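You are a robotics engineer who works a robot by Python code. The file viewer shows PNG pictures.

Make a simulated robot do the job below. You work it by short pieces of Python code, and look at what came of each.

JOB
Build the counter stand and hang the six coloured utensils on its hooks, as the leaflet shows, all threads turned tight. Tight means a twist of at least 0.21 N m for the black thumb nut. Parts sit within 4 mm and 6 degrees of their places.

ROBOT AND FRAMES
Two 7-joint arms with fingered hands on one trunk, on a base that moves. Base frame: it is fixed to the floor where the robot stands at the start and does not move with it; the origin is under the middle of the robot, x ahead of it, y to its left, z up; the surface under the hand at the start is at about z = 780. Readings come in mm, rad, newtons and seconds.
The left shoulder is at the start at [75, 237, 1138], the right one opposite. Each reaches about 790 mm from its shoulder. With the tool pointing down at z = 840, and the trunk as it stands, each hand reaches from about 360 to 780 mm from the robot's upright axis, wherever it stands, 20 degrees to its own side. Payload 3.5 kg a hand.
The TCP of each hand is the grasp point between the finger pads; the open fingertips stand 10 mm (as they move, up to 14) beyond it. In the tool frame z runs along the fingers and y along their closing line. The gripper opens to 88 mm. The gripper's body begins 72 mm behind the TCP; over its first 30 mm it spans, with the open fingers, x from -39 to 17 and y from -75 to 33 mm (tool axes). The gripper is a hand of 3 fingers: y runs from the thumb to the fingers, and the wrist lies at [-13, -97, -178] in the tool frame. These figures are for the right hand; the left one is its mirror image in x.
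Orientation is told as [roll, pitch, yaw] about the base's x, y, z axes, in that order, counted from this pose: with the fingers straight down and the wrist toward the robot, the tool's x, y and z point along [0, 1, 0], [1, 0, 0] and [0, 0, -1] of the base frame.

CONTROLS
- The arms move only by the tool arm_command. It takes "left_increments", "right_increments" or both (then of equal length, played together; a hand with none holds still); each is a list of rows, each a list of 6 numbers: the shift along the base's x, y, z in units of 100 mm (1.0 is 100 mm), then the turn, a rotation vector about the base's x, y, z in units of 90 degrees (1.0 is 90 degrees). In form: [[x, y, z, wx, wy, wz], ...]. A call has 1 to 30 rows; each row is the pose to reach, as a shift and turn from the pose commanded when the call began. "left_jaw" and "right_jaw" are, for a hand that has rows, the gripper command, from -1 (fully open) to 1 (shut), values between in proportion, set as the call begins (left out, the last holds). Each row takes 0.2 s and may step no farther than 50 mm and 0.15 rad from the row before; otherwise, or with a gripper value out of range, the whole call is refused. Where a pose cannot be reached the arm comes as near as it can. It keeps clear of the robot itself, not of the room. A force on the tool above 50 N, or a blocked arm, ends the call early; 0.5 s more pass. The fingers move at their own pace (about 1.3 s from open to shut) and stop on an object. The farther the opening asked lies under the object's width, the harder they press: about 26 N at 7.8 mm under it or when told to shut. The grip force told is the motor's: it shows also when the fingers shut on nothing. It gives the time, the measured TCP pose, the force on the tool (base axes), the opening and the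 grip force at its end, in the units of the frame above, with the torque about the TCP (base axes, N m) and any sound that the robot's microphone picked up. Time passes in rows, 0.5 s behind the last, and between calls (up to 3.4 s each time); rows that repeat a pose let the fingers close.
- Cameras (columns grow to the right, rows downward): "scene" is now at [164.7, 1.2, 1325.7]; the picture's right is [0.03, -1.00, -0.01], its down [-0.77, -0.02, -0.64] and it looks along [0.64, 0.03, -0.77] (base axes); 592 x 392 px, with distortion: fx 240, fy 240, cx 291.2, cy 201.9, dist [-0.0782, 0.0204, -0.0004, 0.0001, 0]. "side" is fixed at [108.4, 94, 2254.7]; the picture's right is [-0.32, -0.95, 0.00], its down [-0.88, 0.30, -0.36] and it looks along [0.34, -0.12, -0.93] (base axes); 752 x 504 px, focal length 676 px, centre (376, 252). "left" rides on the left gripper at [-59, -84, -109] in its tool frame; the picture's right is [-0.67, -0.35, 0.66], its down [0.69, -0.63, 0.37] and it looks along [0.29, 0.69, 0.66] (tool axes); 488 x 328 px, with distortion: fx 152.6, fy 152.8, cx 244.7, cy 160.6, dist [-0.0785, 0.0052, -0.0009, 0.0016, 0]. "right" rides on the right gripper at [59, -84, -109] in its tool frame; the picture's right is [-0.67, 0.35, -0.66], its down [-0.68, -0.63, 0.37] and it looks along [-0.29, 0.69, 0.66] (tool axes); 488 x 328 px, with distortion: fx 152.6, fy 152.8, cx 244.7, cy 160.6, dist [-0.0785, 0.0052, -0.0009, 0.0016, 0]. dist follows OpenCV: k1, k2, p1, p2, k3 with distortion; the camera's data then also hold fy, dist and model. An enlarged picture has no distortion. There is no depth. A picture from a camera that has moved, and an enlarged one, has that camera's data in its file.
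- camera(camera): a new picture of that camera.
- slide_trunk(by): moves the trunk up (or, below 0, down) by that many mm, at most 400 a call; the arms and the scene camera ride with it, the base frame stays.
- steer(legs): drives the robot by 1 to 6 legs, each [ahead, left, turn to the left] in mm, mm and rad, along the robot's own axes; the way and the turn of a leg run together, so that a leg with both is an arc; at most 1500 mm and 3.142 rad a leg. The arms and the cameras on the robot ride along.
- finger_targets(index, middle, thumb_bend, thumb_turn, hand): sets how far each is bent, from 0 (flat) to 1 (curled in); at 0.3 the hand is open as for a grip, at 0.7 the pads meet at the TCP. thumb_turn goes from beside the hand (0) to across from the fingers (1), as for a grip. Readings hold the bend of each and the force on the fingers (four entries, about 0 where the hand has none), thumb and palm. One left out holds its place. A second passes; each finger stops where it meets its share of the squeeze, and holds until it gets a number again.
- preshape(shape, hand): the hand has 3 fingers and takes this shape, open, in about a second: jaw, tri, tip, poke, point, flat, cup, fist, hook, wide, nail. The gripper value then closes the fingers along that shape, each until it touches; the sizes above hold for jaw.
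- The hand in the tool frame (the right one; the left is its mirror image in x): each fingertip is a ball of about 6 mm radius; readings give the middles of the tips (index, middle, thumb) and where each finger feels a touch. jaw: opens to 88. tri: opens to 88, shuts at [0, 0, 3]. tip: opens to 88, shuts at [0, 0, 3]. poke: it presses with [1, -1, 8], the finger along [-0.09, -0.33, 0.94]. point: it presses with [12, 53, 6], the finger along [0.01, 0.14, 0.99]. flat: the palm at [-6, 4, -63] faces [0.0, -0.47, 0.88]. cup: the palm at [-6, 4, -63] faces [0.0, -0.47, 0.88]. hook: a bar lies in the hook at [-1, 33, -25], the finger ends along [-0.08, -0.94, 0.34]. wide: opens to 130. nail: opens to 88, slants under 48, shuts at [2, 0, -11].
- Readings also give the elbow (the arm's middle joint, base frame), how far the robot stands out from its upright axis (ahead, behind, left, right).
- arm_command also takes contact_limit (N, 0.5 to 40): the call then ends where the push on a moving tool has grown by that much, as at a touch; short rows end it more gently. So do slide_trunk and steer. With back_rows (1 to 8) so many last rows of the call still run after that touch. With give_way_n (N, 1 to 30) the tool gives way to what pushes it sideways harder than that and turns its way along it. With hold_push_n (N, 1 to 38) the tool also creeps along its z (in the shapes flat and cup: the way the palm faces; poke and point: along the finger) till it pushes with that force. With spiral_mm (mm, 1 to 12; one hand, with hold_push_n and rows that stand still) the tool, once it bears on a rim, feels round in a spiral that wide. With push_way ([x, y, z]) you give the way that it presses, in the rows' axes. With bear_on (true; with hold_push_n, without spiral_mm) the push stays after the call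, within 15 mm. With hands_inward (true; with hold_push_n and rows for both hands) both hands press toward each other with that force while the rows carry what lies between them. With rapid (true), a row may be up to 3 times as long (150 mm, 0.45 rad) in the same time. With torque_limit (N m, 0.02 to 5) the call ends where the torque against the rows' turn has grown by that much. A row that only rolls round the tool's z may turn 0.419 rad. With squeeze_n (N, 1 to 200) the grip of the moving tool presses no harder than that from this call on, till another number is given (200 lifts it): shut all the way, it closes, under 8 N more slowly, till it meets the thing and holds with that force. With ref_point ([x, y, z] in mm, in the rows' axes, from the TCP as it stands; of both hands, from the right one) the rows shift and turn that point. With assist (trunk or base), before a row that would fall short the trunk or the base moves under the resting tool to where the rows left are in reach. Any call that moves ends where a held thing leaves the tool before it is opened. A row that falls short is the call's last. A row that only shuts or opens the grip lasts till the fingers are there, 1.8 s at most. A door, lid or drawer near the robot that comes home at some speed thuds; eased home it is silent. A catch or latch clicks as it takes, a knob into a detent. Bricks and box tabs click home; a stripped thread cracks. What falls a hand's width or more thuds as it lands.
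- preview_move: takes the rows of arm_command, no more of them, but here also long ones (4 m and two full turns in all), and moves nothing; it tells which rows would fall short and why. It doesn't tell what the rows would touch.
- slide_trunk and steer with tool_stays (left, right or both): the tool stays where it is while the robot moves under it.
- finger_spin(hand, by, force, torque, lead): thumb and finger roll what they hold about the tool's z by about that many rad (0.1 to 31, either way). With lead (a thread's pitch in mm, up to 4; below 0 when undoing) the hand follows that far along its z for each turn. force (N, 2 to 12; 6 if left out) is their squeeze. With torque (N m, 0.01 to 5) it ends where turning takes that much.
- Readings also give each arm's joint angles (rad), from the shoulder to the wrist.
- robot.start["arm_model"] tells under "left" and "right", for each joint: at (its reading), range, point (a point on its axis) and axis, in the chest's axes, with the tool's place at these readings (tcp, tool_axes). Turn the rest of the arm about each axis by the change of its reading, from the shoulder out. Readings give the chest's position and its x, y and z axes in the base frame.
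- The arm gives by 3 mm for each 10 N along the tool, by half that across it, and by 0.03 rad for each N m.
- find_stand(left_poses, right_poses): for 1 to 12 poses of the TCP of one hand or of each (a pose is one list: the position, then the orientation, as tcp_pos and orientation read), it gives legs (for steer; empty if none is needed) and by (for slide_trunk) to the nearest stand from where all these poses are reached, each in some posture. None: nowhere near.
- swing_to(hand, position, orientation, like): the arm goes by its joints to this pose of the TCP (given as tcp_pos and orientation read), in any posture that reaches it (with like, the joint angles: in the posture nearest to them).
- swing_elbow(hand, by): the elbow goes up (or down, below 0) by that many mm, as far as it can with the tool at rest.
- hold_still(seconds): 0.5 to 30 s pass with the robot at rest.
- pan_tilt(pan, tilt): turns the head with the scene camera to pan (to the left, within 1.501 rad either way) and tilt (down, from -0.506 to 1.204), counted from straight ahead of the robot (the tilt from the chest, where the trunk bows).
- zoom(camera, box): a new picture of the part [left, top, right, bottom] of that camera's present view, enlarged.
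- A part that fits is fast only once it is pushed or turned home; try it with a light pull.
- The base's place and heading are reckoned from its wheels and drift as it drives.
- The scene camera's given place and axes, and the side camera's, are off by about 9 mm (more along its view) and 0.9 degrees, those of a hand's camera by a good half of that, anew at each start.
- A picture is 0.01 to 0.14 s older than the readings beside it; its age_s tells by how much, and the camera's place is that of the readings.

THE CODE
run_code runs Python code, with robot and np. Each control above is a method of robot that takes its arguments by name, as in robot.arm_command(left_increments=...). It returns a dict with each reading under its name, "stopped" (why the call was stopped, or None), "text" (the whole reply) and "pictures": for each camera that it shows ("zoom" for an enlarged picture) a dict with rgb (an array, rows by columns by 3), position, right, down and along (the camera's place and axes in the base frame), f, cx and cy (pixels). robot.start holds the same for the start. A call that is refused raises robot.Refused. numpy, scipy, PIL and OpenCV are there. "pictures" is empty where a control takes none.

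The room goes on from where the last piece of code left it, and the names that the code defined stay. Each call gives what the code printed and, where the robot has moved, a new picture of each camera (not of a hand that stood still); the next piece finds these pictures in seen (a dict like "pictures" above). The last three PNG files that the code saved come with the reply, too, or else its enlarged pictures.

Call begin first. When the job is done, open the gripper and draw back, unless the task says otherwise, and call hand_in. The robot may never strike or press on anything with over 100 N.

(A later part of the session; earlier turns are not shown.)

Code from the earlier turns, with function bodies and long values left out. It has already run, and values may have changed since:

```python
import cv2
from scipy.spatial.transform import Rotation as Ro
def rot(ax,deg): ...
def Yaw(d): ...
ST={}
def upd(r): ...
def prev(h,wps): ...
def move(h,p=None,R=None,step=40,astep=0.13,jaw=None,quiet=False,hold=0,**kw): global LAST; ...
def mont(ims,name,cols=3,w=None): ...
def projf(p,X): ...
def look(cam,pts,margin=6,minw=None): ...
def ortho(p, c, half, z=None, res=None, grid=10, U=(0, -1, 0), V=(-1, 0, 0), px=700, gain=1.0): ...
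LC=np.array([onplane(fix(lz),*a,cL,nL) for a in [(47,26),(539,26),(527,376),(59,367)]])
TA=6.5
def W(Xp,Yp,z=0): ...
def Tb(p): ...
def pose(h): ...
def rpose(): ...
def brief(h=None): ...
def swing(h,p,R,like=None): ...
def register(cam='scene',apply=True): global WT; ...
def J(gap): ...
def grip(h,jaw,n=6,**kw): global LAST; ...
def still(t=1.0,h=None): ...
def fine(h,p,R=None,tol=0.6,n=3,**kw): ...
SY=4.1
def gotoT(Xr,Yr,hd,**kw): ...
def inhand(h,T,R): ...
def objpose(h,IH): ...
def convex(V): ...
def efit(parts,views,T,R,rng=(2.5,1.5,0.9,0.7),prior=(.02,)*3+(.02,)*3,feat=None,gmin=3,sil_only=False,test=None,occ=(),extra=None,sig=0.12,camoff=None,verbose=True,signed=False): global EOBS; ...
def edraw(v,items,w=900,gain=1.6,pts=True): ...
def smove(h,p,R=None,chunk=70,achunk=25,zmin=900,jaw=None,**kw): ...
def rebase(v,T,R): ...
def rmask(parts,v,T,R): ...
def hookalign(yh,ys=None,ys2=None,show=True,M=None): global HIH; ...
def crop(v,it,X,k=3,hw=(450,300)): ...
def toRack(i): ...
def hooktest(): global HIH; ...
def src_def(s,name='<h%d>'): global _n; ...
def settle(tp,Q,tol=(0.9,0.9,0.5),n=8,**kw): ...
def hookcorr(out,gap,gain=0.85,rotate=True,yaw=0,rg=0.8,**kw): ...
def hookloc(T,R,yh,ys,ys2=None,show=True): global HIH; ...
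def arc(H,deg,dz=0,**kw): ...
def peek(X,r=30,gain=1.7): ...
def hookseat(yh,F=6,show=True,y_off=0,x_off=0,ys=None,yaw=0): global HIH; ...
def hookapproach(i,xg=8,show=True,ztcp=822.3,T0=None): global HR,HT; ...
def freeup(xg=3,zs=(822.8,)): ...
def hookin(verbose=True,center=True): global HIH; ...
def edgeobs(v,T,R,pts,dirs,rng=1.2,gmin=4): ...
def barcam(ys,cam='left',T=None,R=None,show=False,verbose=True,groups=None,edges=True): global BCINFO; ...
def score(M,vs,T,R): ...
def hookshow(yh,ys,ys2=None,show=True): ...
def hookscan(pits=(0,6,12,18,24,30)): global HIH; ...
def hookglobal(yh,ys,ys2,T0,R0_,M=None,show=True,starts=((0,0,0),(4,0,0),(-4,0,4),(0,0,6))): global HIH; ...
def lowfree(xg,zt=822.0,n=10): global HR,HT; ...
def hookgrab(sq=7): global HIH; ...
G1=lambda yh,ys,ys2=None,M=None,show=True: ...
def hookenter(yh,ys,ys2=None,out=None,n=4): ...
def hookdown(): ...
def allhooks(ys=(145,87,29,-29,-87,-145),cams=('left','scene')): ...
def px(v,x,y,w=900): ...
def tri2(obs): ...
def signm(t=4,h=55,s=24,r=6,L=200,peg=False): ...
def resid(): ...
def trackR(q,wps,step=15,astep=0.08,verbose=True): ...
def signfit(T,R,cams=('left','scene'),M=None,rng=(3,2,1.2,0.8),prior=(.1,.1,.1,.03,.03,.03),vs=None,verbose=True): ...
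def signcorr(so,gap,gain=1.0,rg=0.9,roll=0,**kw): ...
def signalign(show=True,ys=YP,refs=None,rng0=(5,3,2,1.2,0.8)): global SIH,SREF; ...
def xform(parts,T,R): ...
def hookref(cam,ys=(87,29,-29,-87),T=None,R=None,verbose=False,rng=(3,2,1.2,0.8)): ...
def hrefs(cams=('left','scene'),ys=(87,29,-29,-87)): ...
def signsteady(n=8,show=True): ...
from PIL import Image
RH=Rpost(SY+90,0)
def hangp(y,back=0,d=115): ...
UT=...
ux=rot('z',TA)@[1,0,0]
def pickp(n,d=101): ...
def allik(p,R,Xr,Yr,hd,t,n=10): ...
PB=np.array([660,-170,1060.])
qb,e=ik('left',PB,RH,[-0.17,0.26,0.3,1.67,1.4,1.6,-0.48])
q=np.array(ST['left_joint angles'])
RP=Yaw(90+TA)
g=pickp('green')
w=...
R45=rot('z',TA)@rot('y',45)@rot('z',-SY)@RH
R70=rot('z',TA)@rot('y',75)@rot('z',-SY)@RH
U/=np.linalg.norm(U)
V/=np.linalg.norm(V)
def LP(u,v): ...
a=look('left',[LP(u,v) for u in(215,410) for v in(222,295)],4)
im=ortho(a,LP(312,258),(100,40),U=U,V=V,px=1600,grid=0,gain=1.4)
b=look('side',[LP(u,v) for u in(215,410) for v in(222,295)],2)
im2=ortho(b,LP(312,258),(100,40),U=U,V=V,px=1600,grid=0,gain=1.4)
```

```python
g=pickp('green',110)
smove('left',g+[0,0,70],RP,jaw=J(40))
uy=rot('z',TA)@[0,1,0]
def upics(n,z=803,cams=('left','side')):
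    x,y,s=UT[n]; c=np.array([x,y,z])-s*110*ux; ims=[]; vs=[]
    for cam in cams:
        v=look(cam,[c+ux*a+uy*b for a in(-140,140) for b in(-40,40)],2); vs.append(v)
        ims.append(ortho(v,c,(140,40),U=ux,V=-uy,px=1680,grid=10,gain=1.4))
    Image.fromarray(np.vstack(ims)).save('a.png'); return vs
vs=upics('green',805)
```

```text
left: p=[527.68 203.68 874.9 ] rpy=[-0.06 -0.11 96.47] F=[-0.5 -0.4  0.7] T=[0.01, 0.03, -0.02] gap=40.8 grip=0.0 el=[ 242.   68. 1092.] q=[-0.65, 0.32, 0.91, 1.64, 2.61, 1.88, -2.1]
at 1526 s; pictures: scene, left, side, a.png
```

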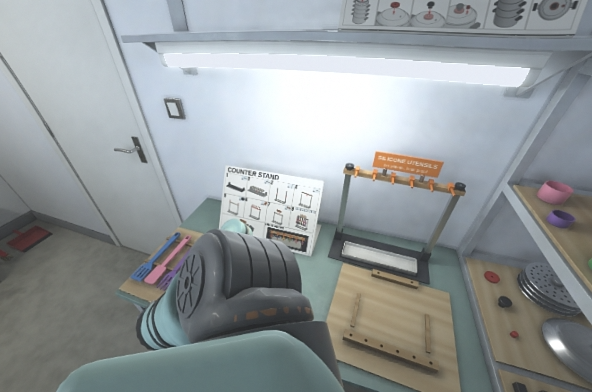

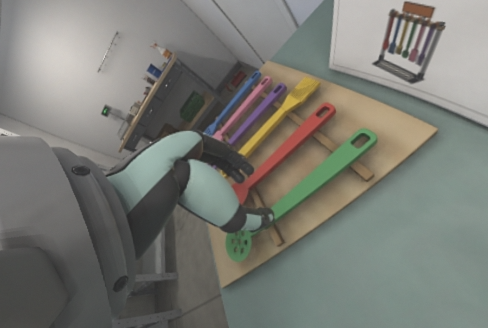

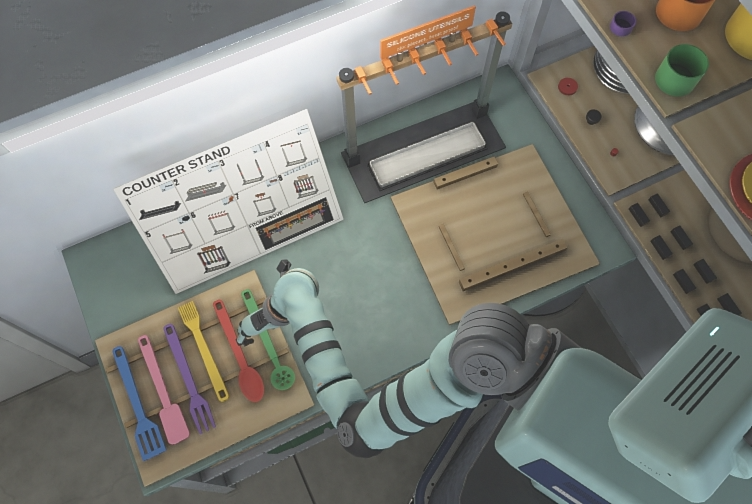

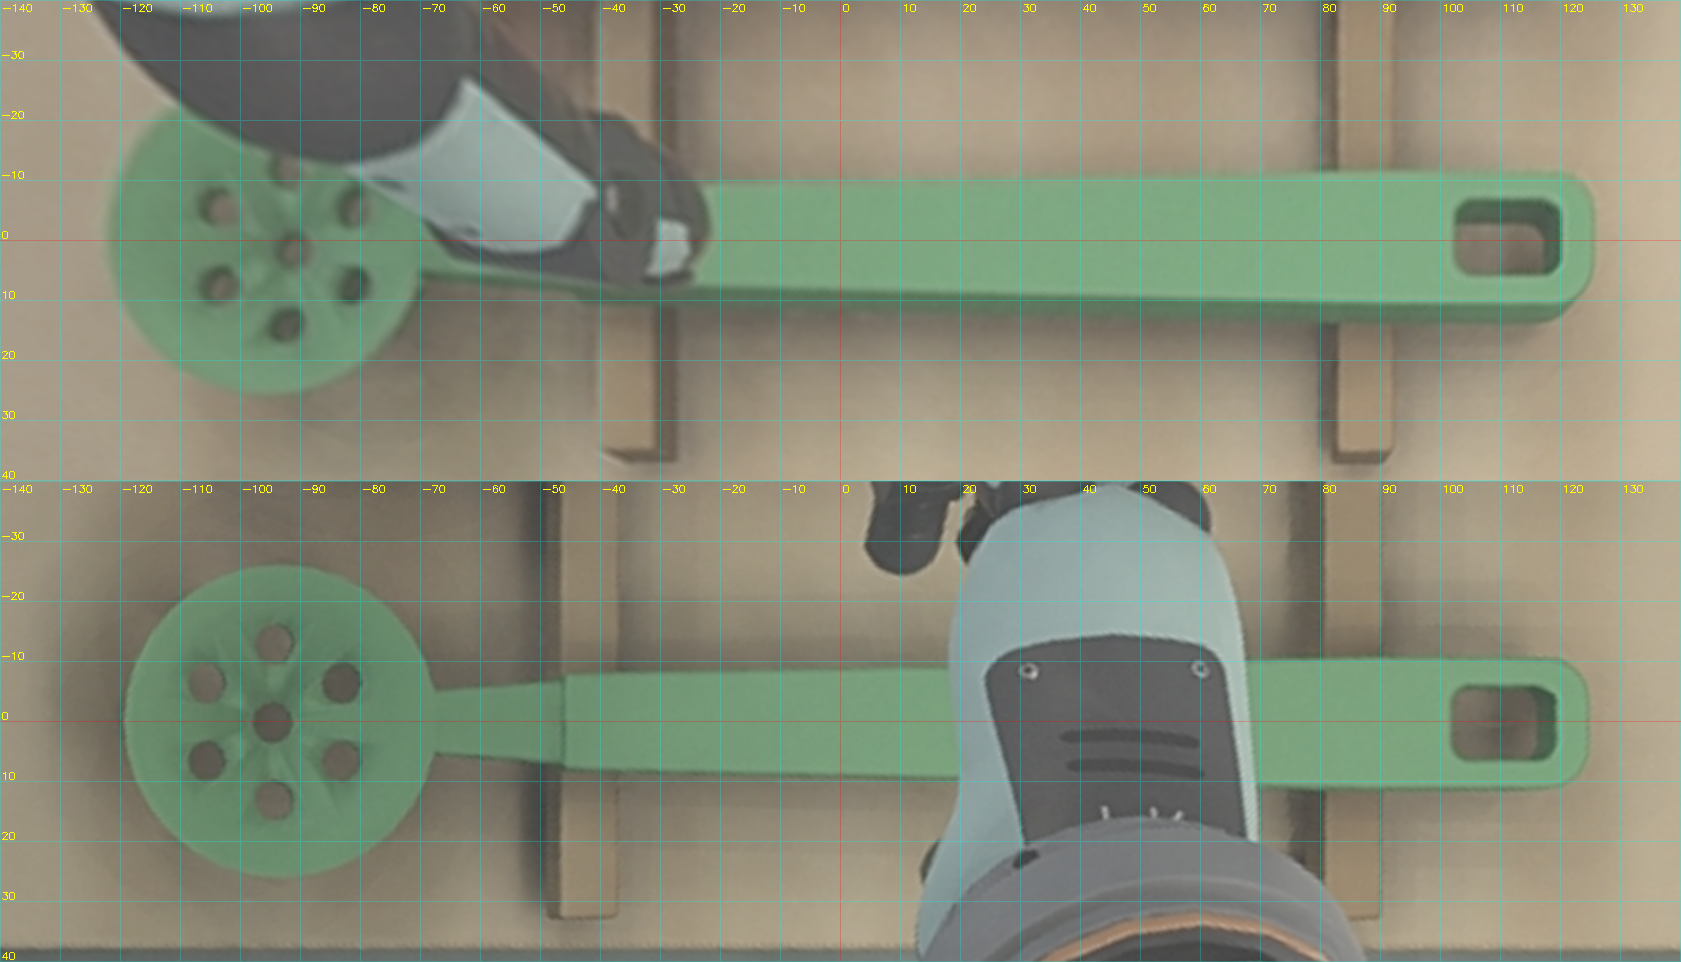

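```python
c=np.array([637,217,0.])-110*ux
gp=c+5*ux+0.2*uy; gp[2]=802.5
move('left',gp+[0,0,25],RP,jaw=J(32),step=20)
r=move('left',gp,RP,step=4,contact_limit=3)
fine('left',gp,RP,contact_limit=3)
print(ST['left_fingertips'],ST['left_finger forces'])
peek(gp,45)
```

```text
left: p=[532.79 206.77 827.1 ] rpy=[-0.06  0.11 96.41] F=[-0.3 -0.2  0.4] T=[0.01, 0.02, -0.02] gap=33.3 grip=0.1 el=[ 262.   45. 1072.] q=[-0.55, 0.3, 0.92, 1.46, 2.61, 1.7, -2.02]
left: p=[532.68 202.47 803.6 ] rpy=[-0.06  0.11 96.41] F=[-0.5  0.  -0.7] T=[0.0, 0.0, -0.05] gap=33.0 grip=0.1 el=[ 266.   38. 1068.] q=[-0.51, 0.29, 0.92, 1.37, 2.6, 1.6, -1.98]
left: p=[532.58 204.67 802.9 ] rpy=[ 0.    0.17 96.36] F=[-0.7  0.2  0. ] T=[-0.04, 0.01, 0.02] gap=33.0 grip=0.2 el=[ 269.   36. 1071.] q=[-0.51, 0.29, 0.93, 1.38, 2.61, 1.6, -1.98]
[[-5.0, 22.0, 2.7], [9.1, 21.7, 2.8], [0.2, -22.4, 2.9]] [0.0, 0.1, 0.0, 0.0, 0.0, 0.0]
at 1532 s; pictures: scene, left, side, a.png
```

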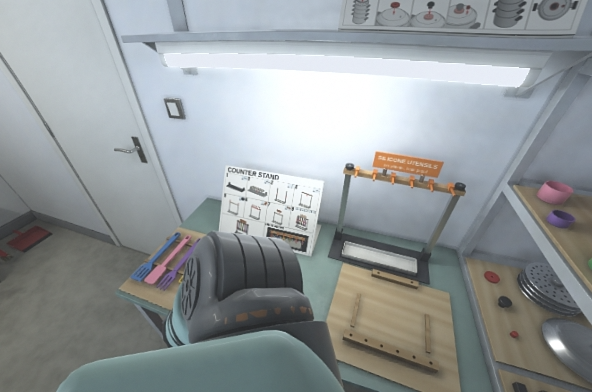

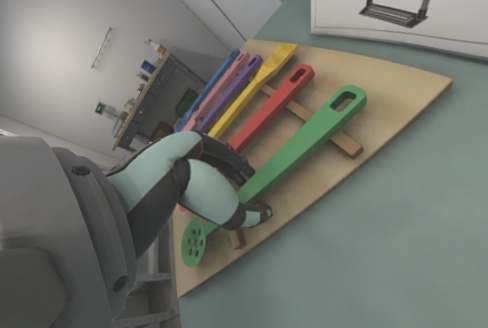

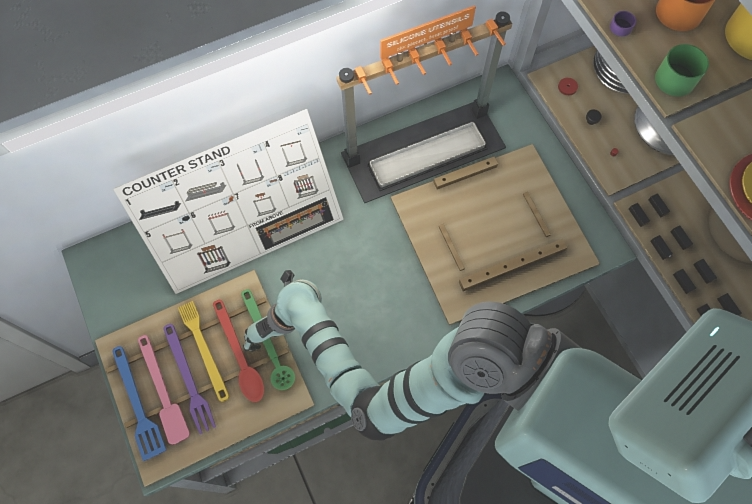

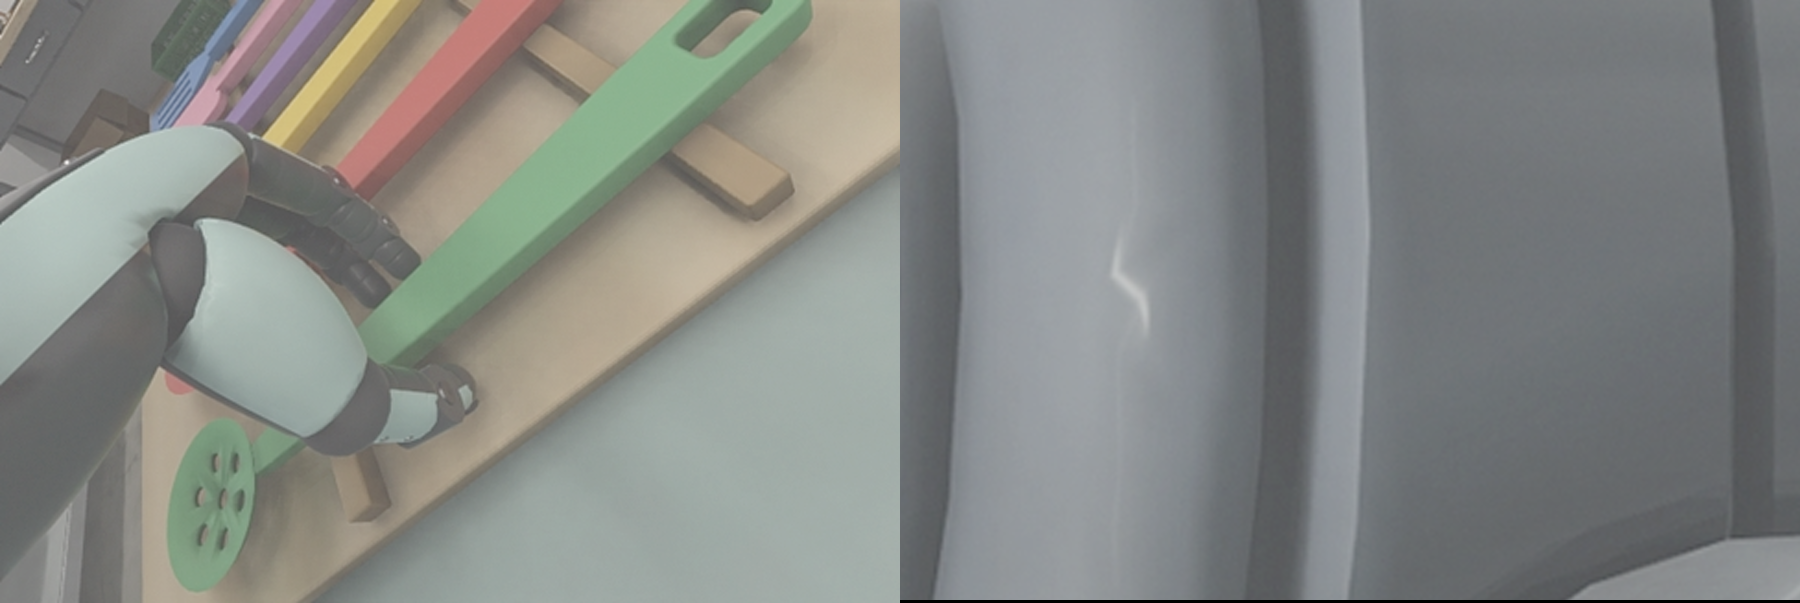

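```python
def hw(s): return np.interp(s,[45,170],[11,7.75])
def mkU(L=100):
    o=[(0,6),(0.5,8),(1.6,9.5),(3.2,10.6),(5.2,11),(45,11),(L,hw(L))]
    body=convex([[s,k*y,z] for s,y in o for k in(1,-1) for z in(-5,5)])
    h=[(5,3.3),(5.9,5.3),(8,6.2),(20,6.2),(22.1,5.3),(23,3.3)]
    hole=convex([[s,k*y,z] for s,y in h for k in(1,-1) for z in(-5.06,-5.01)])
    body['E']=[e for e in body['E'] if not(abs(e[0][0]-L)<.01 and abs(e[1][0]-L)<.01) and abs(e[0][2]-e[1][2])<1]
    hole['E']=[e for e in hole['E'] if e[0][2]<-5.03 and e[1][2]<-5.03]
    return [body,hole]
UM=mkU(100)
def uviews(T,R,cams,L=100): return [look(c,[T+R@[s,y,z] for s in(-8,L) for y in(-16,16) for z in(-8,8)],3) for c in cams]
def ufit(T,R,cams=('left',),rng=(2.5,1.8,1.2,0.8),prior=(.05,.05,.05,.1,.1,.1),show='a.png',vs=None,**kw):
    vs=vs or uviews(T,R,cams)
    T,R=efit(UM,vs,T,R,rng=rng,prior=prior,gmin=2.5,**kw)
    if show: mont([edraw(v,[(UM,T,R,(255,255,0))],w=900,gain=1.3) for v in vs],show,2)
    return T,R,vs
UT0=c+124.5*ux+0.2*uy; UT0[2]=800.5
T,R,vs=ufit(UT0,RP)
def ih(T,R):
    t,r=inhand('left',T,R); print(' in hand: end',t,'rot',Ro.from_matrix(r).as_rotvec(degrees=True),' at grip',t+r@[-t[0],0,0]); return t,r
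ih(T,R)
```

```text
efit n [333] med 0.06 inl 0.93 sd [0.1 0.3 0.3 0.2 0.3 0.2] dil [0.]
 in hand: end [-120.58    3.29    5.04] rot [-2.86 -1.34  0.88]  at grip [-0.05  5.22  7.81]
at 1532 s; pictures: a.png
```

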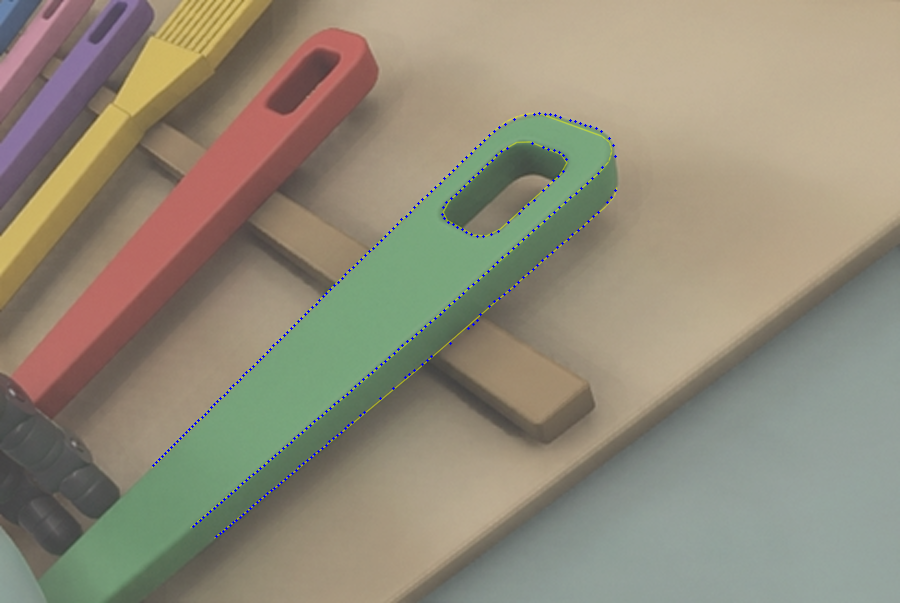

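```python
def mkU(L=100,th=10,w=11,wt=7.75,hwid=6.2,s0=45):
    o=[(0,w-5),(0.5,w-3),(1.6,w-1.5),(3.2,w-.4),(5.2,w),(s0,w),(L,np.interp(L,[s0,170],[w,wt]))]
    body=convex([[s,k*y,z] for s,y in o for k in(1,-1) for z in(-th/2,th/2)])
    h=[(5,hwid-2.9),(5.9,hwid-.9),(8,hwid),(20,hwid),(22.1,hwid-.9),(23,hwid-2.9)]
    hole=convex([[s,k*y,z] for s,y in h for k in(1,-1) for z in(-th/2-.06,-th/2-.01)])
    body['E']=[e for e in body['E'] if not(abs(e[0][0]-L)<.01 and abs(e[1][0]-L)<.01) and abs(e[0][2]-e[1][2])<1]
    hole['E']=[e for e in hole['E'] if e[0][2]<-th/2-.03 and e[1][2]<-th/2-.03]
    return [body,hole]
vl=vs[0]
for th in (8.5,9,9.5,10):
  for w,hwid in [(10.5,6),(10.75,6.1),(11,6.2)]:
    UM=mkU(100,th,w,w-3.1,hwid)
    T,R=efit(UM,[vl],UT0,RP,rng=(2.5,1.8,1.2,0.8),prior=(.05,.05,.05,.1,.1,.1),gmin=2.5); print(th,w,end=''); ih(T,R)
```

```text
efit n [341] med 0.06 inl 0.93 sd [0.2 0.3 0.4 0.2 0.3 0.2] dil [0.]
8.5 10.5 in hand: end [-117.5    -1.6    -1.62] rot [-0.65  0.14 -0.13]  at grip [-0.   -1.87 -1.91]
 efit n [339] med 0.06 inl 0.94 sd [0.2 0.3 0.3 0.2 0.3 0.2] dil [0.]
8.5 10.75 in hand: end [-118.04   -0.86   -0.73] rot [-0.13 -0.56  0.36]  at grip [-0.01 -0.12  0.43]
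 efit n [342] med 0.05 inl 0.95 sd [0.1 0.2 0.3 0.2 0.3 0.2] dil [0.]
8.5 11 in hand: end [-118.71   -0.03    0.38] rot [ 0.54 -0.92  0.64]  at grip [-0.02  1.28  2.29]
 efit n [342] med 0.05 inl 0.97 sd [0.1 0.2 0.3 0.2 0.2 0.2] dil [0.]
9 10.5 in hand: end [-118.23   -0.43   -0.06] rot [-2.01 -0.13  0.03]  at grip [-0.   -0.36  0.21]
 efit n [348] med 0.05 inl 0.95 sd [0.1 0.2 0.3 0.2 0.2 0.2] dil [0.]
9 10.75 in hand: end [-118.8     0.31    0.94] rot [-1.29 -0.69  0.46]  at grip [-0.01  1.27  2.36]
 efit n [343] med 0.05 inl 0.95 sd [0.1 0.2 0.3 0.2 0.2 0.2] dil [0.]
9 11 in hand: end [-119.35    1.04    1.92] rot [-0.59 -1.23  0.87]  at grip [-0.04  2.87  4.48]
 efit n [345] med 0.05 inl 0.95 sd [0.1 0.2 0.2 0.2 0.2 0.2] dil [0.]
9.5 10.5 in hand: end [-118.7     0.19    0.89] rot [-2.92 -0.62  0.4 ]  at grip [-0.01  1.04  2.16]
 efit n [341] med 0.05 inl 0.96 sd [0.1 0.2 0.3 0.2 0.2 0.2] dil [0.]
9.5 10.75 in hand: end [-119.33    1.16    2.17] rot [-2.32 -1.06  0.71]  at grip [-0.03  2.69  4.34]
 efit n [336] med 0.05 inl 0.95 sd [0.1 0.2 0.3 0.2 0.3 0.2] dil [0.]
9.5 11 in hand: end [-120.      2.22    3.55] rot [-1.77 -1.4   0.96]  at grip [-0.05  4.27  6.45]
 efit n [335] med 0.05 inl 0.95 sd [0.1 0.2 0.2 0.2 0.2 0.2] dil [0.]
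10 10.5 in hand: end [-119.17    1.13    2.23] rot [-3.98 -0.77  0.49]  at grip [-0.02  2.21  3.79]
 efit n [334] med 0.05 inl 0.95 sd [0.1 0.2 0.3 0.2 0.2 0.2] dil [0.]
10 10.75 in hand: end [-119.9     2.14    3.55] rot [-3.42 -1.27  0.85]  at grip [-0.04  3.99  6.15]
 efit n [334] med 0.06 inl 0.94 sd [0.1 0.2 0.3 0.2 0.3 0.2] dil [0.]
10 11 in hand: end [-120.59    3.24    4.98] rot [-2.87 -1.63  1.1 ]  at grip [-0.07  5.65  8.36]
at 1532 s; pictures: none, as the robot has not moved
```

```python
UM=mkU(100,8.9,10.75,7.75,6.1)
grip('left',1,n=6,squeeze_n=10)
p,Q=pose('left')
T,R,vs=ufit(p+Q@[-118.5,0,1],Q,show=None); ih(T,R)
move('left',p+[0,0,15],Q,step=4)
still(0.5,'left')
p,Q=pose('left')
T,R,vs=ufit(p+Q@[-118.5,0,1],Q); IHU=ih(T,R)
```

```text
left: p=[532.78 204.67 803.  ] rpy=[ 0.    0.17 96.36] F=[-0.6 -0.1 -0.2] T=[0.04, 0.01, 0.0] gap=14.6 grip=9.7 el=[ 268.   37. 1068.] q=[-0.51, 0.29, 0.93, 1.38, 2.61, 1.6, -1.98]
   tips [[-4.0, 10.4, 3.7], [9.0, 10.9, 3.5], [0.2, -14.7, 2.3]] ff [5.5, 3.4, 0.0, 0.1, 8.9, 0.0] [('left_touch', [[-4.9, 7.7, 2.8], [9.0, 6.7, 3.5], [-0.6, -10.7, 2.2]])]
 efit n [340] med 0.05 inl 0.96 sd [0.1 0.2 0.3 0.2 0.2 0.2] dil [0.]
 in hand: end [-119.27    0.5    -0.56] rot [-1.06 -0.93 -0.61]  at grip [-0.02 -0.74  1.4 ]
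left: p=[532.99 205.97 818.8 ] rpy=[ 0.    0.17 96.36] F=[ 0.   0.5 -0.7] T=[-0.01, 0.02, -0.01] gap=14.6 grip=10.2 el=[ 261.   44. 1069.] q=[-0.54, 0.29, 0.92, 1.44, 2.61, 1.66, -2.01]
left meanF [0.07, 0.07, -0.49] F [-0.2, 0.6, -0.4] T [-0.01, 0.01, 0.0] ff [5.5, 3.4, 0.0, 0.0, 8.8, 0.0] touch [[-4.9, 6.4, 2.1], [9.3, 7.0, 3.0], [-0.4, -11.6, 2.3]]
 efit n [354] med 0.06 inl 0.98 sd [0.1 0.2 0.3 0.2 0.2 0.2] dil [0.]
 in hand: end [-119.15   -1.52   -0.3 ] rot [-0.75 -0.58 -0.78]  at grip [-0.02 -3.12  0.91]
at 1536 s; pictures: scene, left, side, a.png
```

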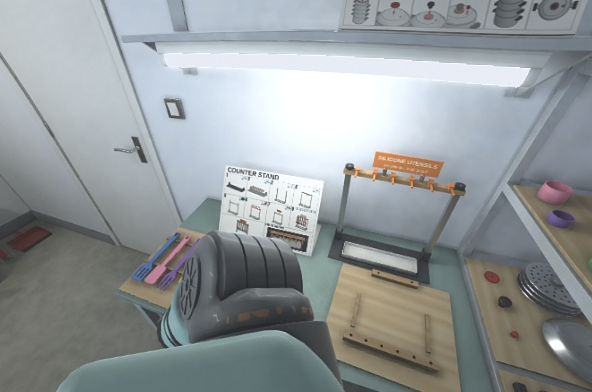

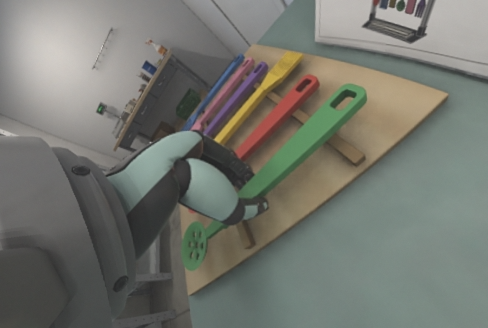

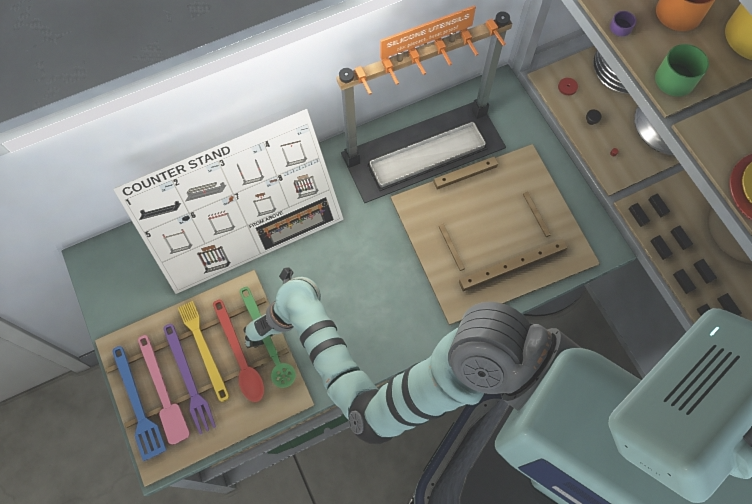

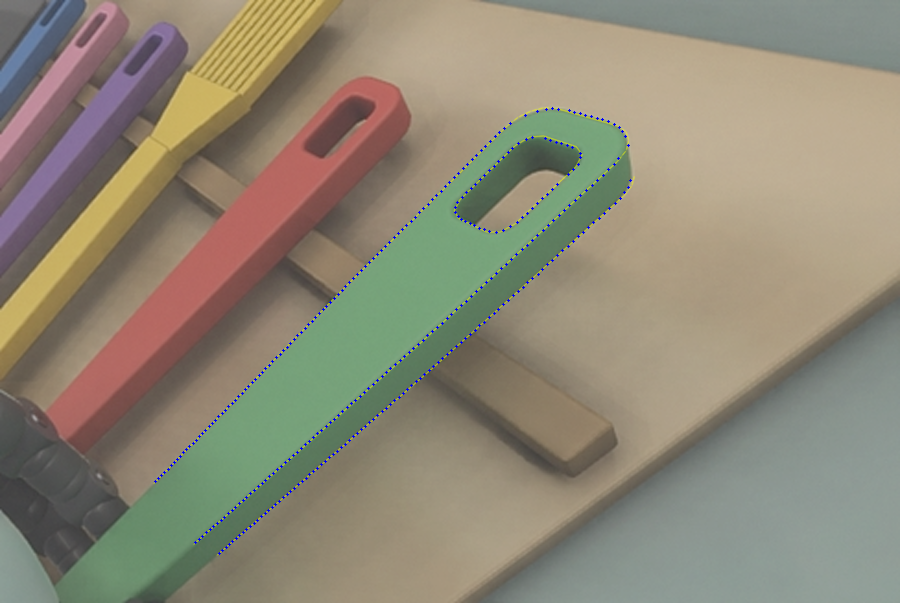

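```python
def Rp(a): return rot('z',SY+(TA-SY)*a/90)@rot('y',a)@rot('z',-SY)@RH
def umeas(show='a.png',cams=('left',),**kw):
    global IHU
    T,R,vs=ufit(*objpose('left',IHU),cams=cams,show=show,**kw); IHU=ih(T,R); return T,R
p,Q=pose('left')
move('left',p+[0,0,65],Q,step=15)
Yr=Tb(np.r_[rpose()[:2],0])[1]
smove('left',W(580,Yr+335,950),Rp(75),step=25,astep=0.1)
smove('left',W(610,Yr+145,1020),Rp(45),step=25,astep=0.1)
smove('left',W(650,Yr+40,1060),Rp(0),step=25,astep=0.1)
umeas()
```

```text
left: p=[532.38 204.07 882.  ] rpy=[-0.06  0.17 96.36] F=[ 0.   0.  -0.1] T=[-0.03, -0.02, 0.0] gap=14.6 grip=9.6 el=[ 248.   63. 1094.] q=[-0.64, 0.32, 0.94, 1.66, 2.59, 1.91, -2.14]
left: p=[570.98 121.82 950.7 ] rpy=[-15.07   0.34  96.07] F=[ 0.2 -0.1 -0.5] T=[0.02, 0.0, 0.03] gap=14.6 grip=10.1 el=[ 239.   57. 1089.] q=[-0.64, 0.29, 0.86, 2.03, 2.41, 2.11, -2.02]
left: p=[ 618.75  -62.94 1018.2 ] rpy=[-45.21  -0.29  95.27] F=[ 1.  -0.9 -0.5] T=[-0.01, -0.05, 0.02] gap=12.9 grip=10.2 el=[ 272.  -19. 1041.] q=[-0.38, 0.21, 0.43, 2.29, 1.71, 2.26, -1.72]
left: p=[ 672.53 -160.1  1058.2 ] rpy=[-90.07  -0.06  94.12] F=[ 0.4 -0.1 -0.2] T=[0.0, 0.0, -0.02] gap=12.4 grip=10.3 el=[ 321.  -47. 1032.] q=[-0.22, 0.3, 0.07, 1.93, 1.22, 2.0, -0.8]
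 efit n [167] med 0.07 inl 0.76 sd [1.7 1.5 0.9 0.7 1.  1.3] dil [0.]
 in hand: end [-116.21    0.27   -0.25] rot [-9.76 10.01 -7.54]  at grip [ -2.76 -16.54 -19.  ]
at 1546 s; pictures: scene, left, side, a.png
```

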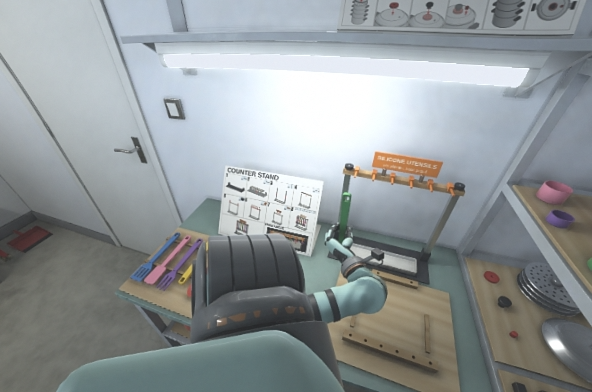

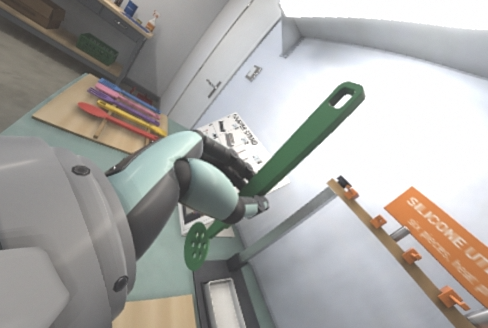

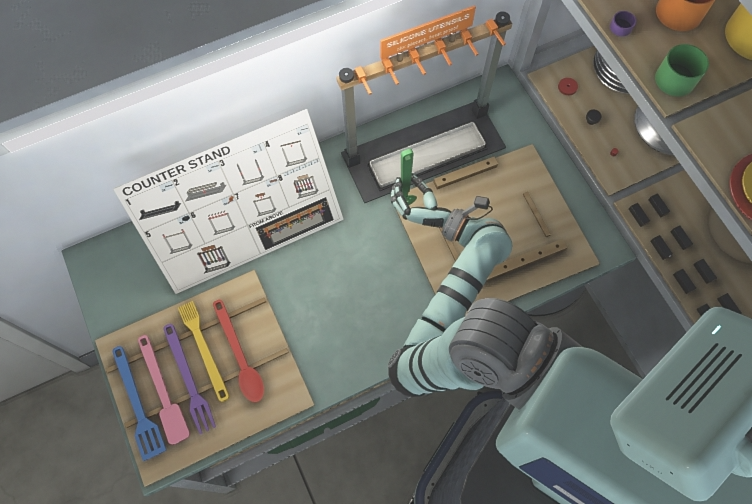

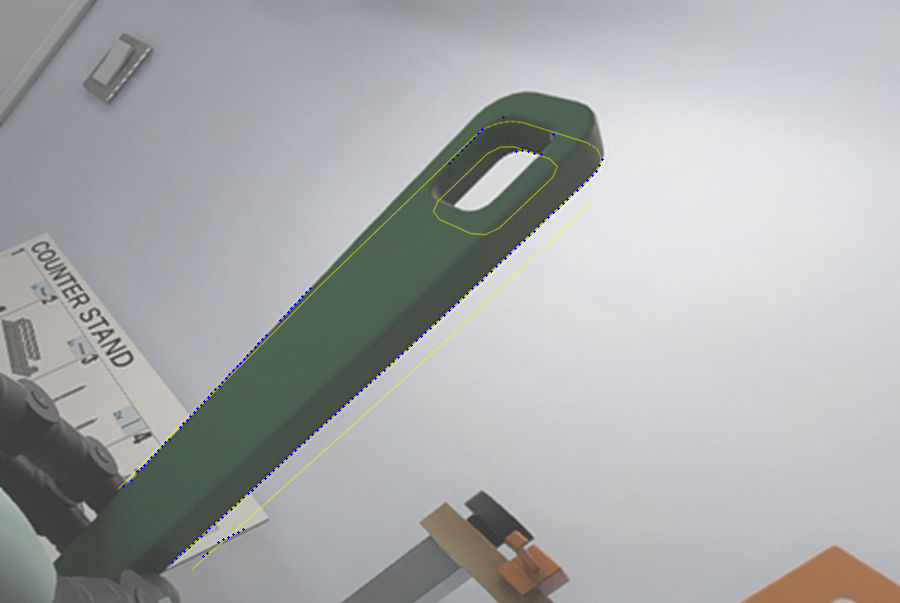

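```python
from scipy.optimize import minimize
HUE={'green':(128,25),'red':(358,9),'blue':(213,14),'yellow':(48,9),'pink':(338,14),'purple':(272,20)}
CUR='green'
def cmask(v,col=None):
    col=col or CUR
    im=cv2.GaussianBlur(np.asarray(v['rgb']).astype(np.float32)/255,(0,0),1.0); hsv=cv2.cvtColor(im,cv2.COLOR_RGB2HSV)
    h0,dh=HUE[col]; d=np.abs((hsv[...,0]-h0+180)%360-180)
    smin={'pink':0.16,'yellow':0.42,'blue':0.3}.get(col,0.22)
    return (d<dh)&(hsv[...,1]>smin)
def ucoarse(T,R,vs,span=(3,8,8,15),N=700,seed=0):
    fm=[np.where(cmask(v),1.0,-0.7)[::2,::2] for v in vs]; G=T+R@[118,0,0]; rg=np.random.default_rng(seed)
    V=UM[0]['V']
    def mk(x):
        Rn=R@Ro.from_rotvec([np.radians(x[3]),(x[2]-x[5])/118,-(x[1]-x[4])/118]).as_matrix(); return G+R@[x[0],x[4],x[5]]-Rn@[118,0,0],Rn
    def sc(x):
        Tn,Rn=mk(x); s=0
        for v,f in zip(vs,fm):
            m=np.zeros(f.shape,np.uint8); uv=projf(v,Tn+V@Rn.T)/2
            cv2.fillConvexPoly(m,np.round(cv2.convexHull(uv.astype(np.float32))[:,0]*8).astype(np.int32),1,8,3)
            s+=f[m>0].sum()*(2*np.linalg.norm(T-v['position'])/v['f'])**2
        return s-(x[4]**2+x[5]**2)*1.0-0.3*x[0]**2
    mu=np.zeros(6); sd=np.r_[span,1.5,1.5].astype(float)
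    for it in range(N//70):
        X=mu+sd*rg.standard_normal((70,6)); X[0]=mu; S=np.array([sc(x) for x in X]); E=X[np.argsort(-S)[:10]]; mu=E.mean(0); sd=0.6*E.std(0)+0.4*sd
    print(' coarse',mu,'score %.0f'%sc(mu)); return mk(mu)
IHU=(np.array([-119.15,-1.5,-0.3]),Ro.from_rotvec([-0.75,-0.58,-0.78],degrees=True).as_matrix())
T,R=objpose('left',IHU)
vs=uviews(T,R,('left','scene','side'))
T,R=ucoarse(T,R,vs); ih(T,R)
T1,R1,_=ufit(T,R,vs=vs[:1],show=None); ih(T1,R1)
T2,R2,_=ufit(T,R,vs=vs[1:2],show=None); ih(T2,R2)
mont([edraw(vs[0],[(UM,T1,R1,(255,255,0))],w=900,gain=1.5),edraw(vs[1],[(UM,T2,R2,(255,255,0))],w=900,gain=1.5),edraw(vs[2],[(UM,T,R,(255,255,0))],w=900,gain=1.5),cmask(vs[0])[...,None].repeat(3,2)*255],'a.png',2)
still(0.5,'left'); print(ST['left_fingertips'])
```

```text
coarse [ 1.57  2.95 -7.77 32.2   1.22 -1.79] score 3807
 in hand: end [-117.29    2.88   -7.32] rot [31.43 -3.69 -1.42]  at grip [-0.27 -1.9  -0.92]
 efit n [209] med 0.04 inl 0.97 sd [0.6 0.5 0.3 0.4 0.4 0.3] dil [0.]
 in hand: end [-125.02   11.99    3.72] rot [23.82 -4.31  1.78]  at grip [-0.41 13.84 13.64]
 efit n [196] med 0.08 inl 0.70 sd [2.1 0.3 1.5 0.3 0.5 0.4] dil [0.]
 in hand: end [-157.24   -2.07  -63.66] rot [ 28.18 -29.81   8.12]  at grip [-21.87  -0.96  16.32]
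left meanF [-0.1, -0.12, -0.16] F [-0.2, -0.3, -1.5] T [0.01, -0.02, -0.02] ff [5.5, 3.3, 0.0, 0.1, 8.8, 0.1] touch [[-6.2, 6.9, 4.1], [9.3, 7.4, 4.2], [-1.2, -10.6, 1.6]]
[[-6.2, 10.7, 2.9], [8.6, 11.6, 4.0], [-0.8, -14.8, 1.5]]
at 1546 s; pictures: scene, side, a.png
```

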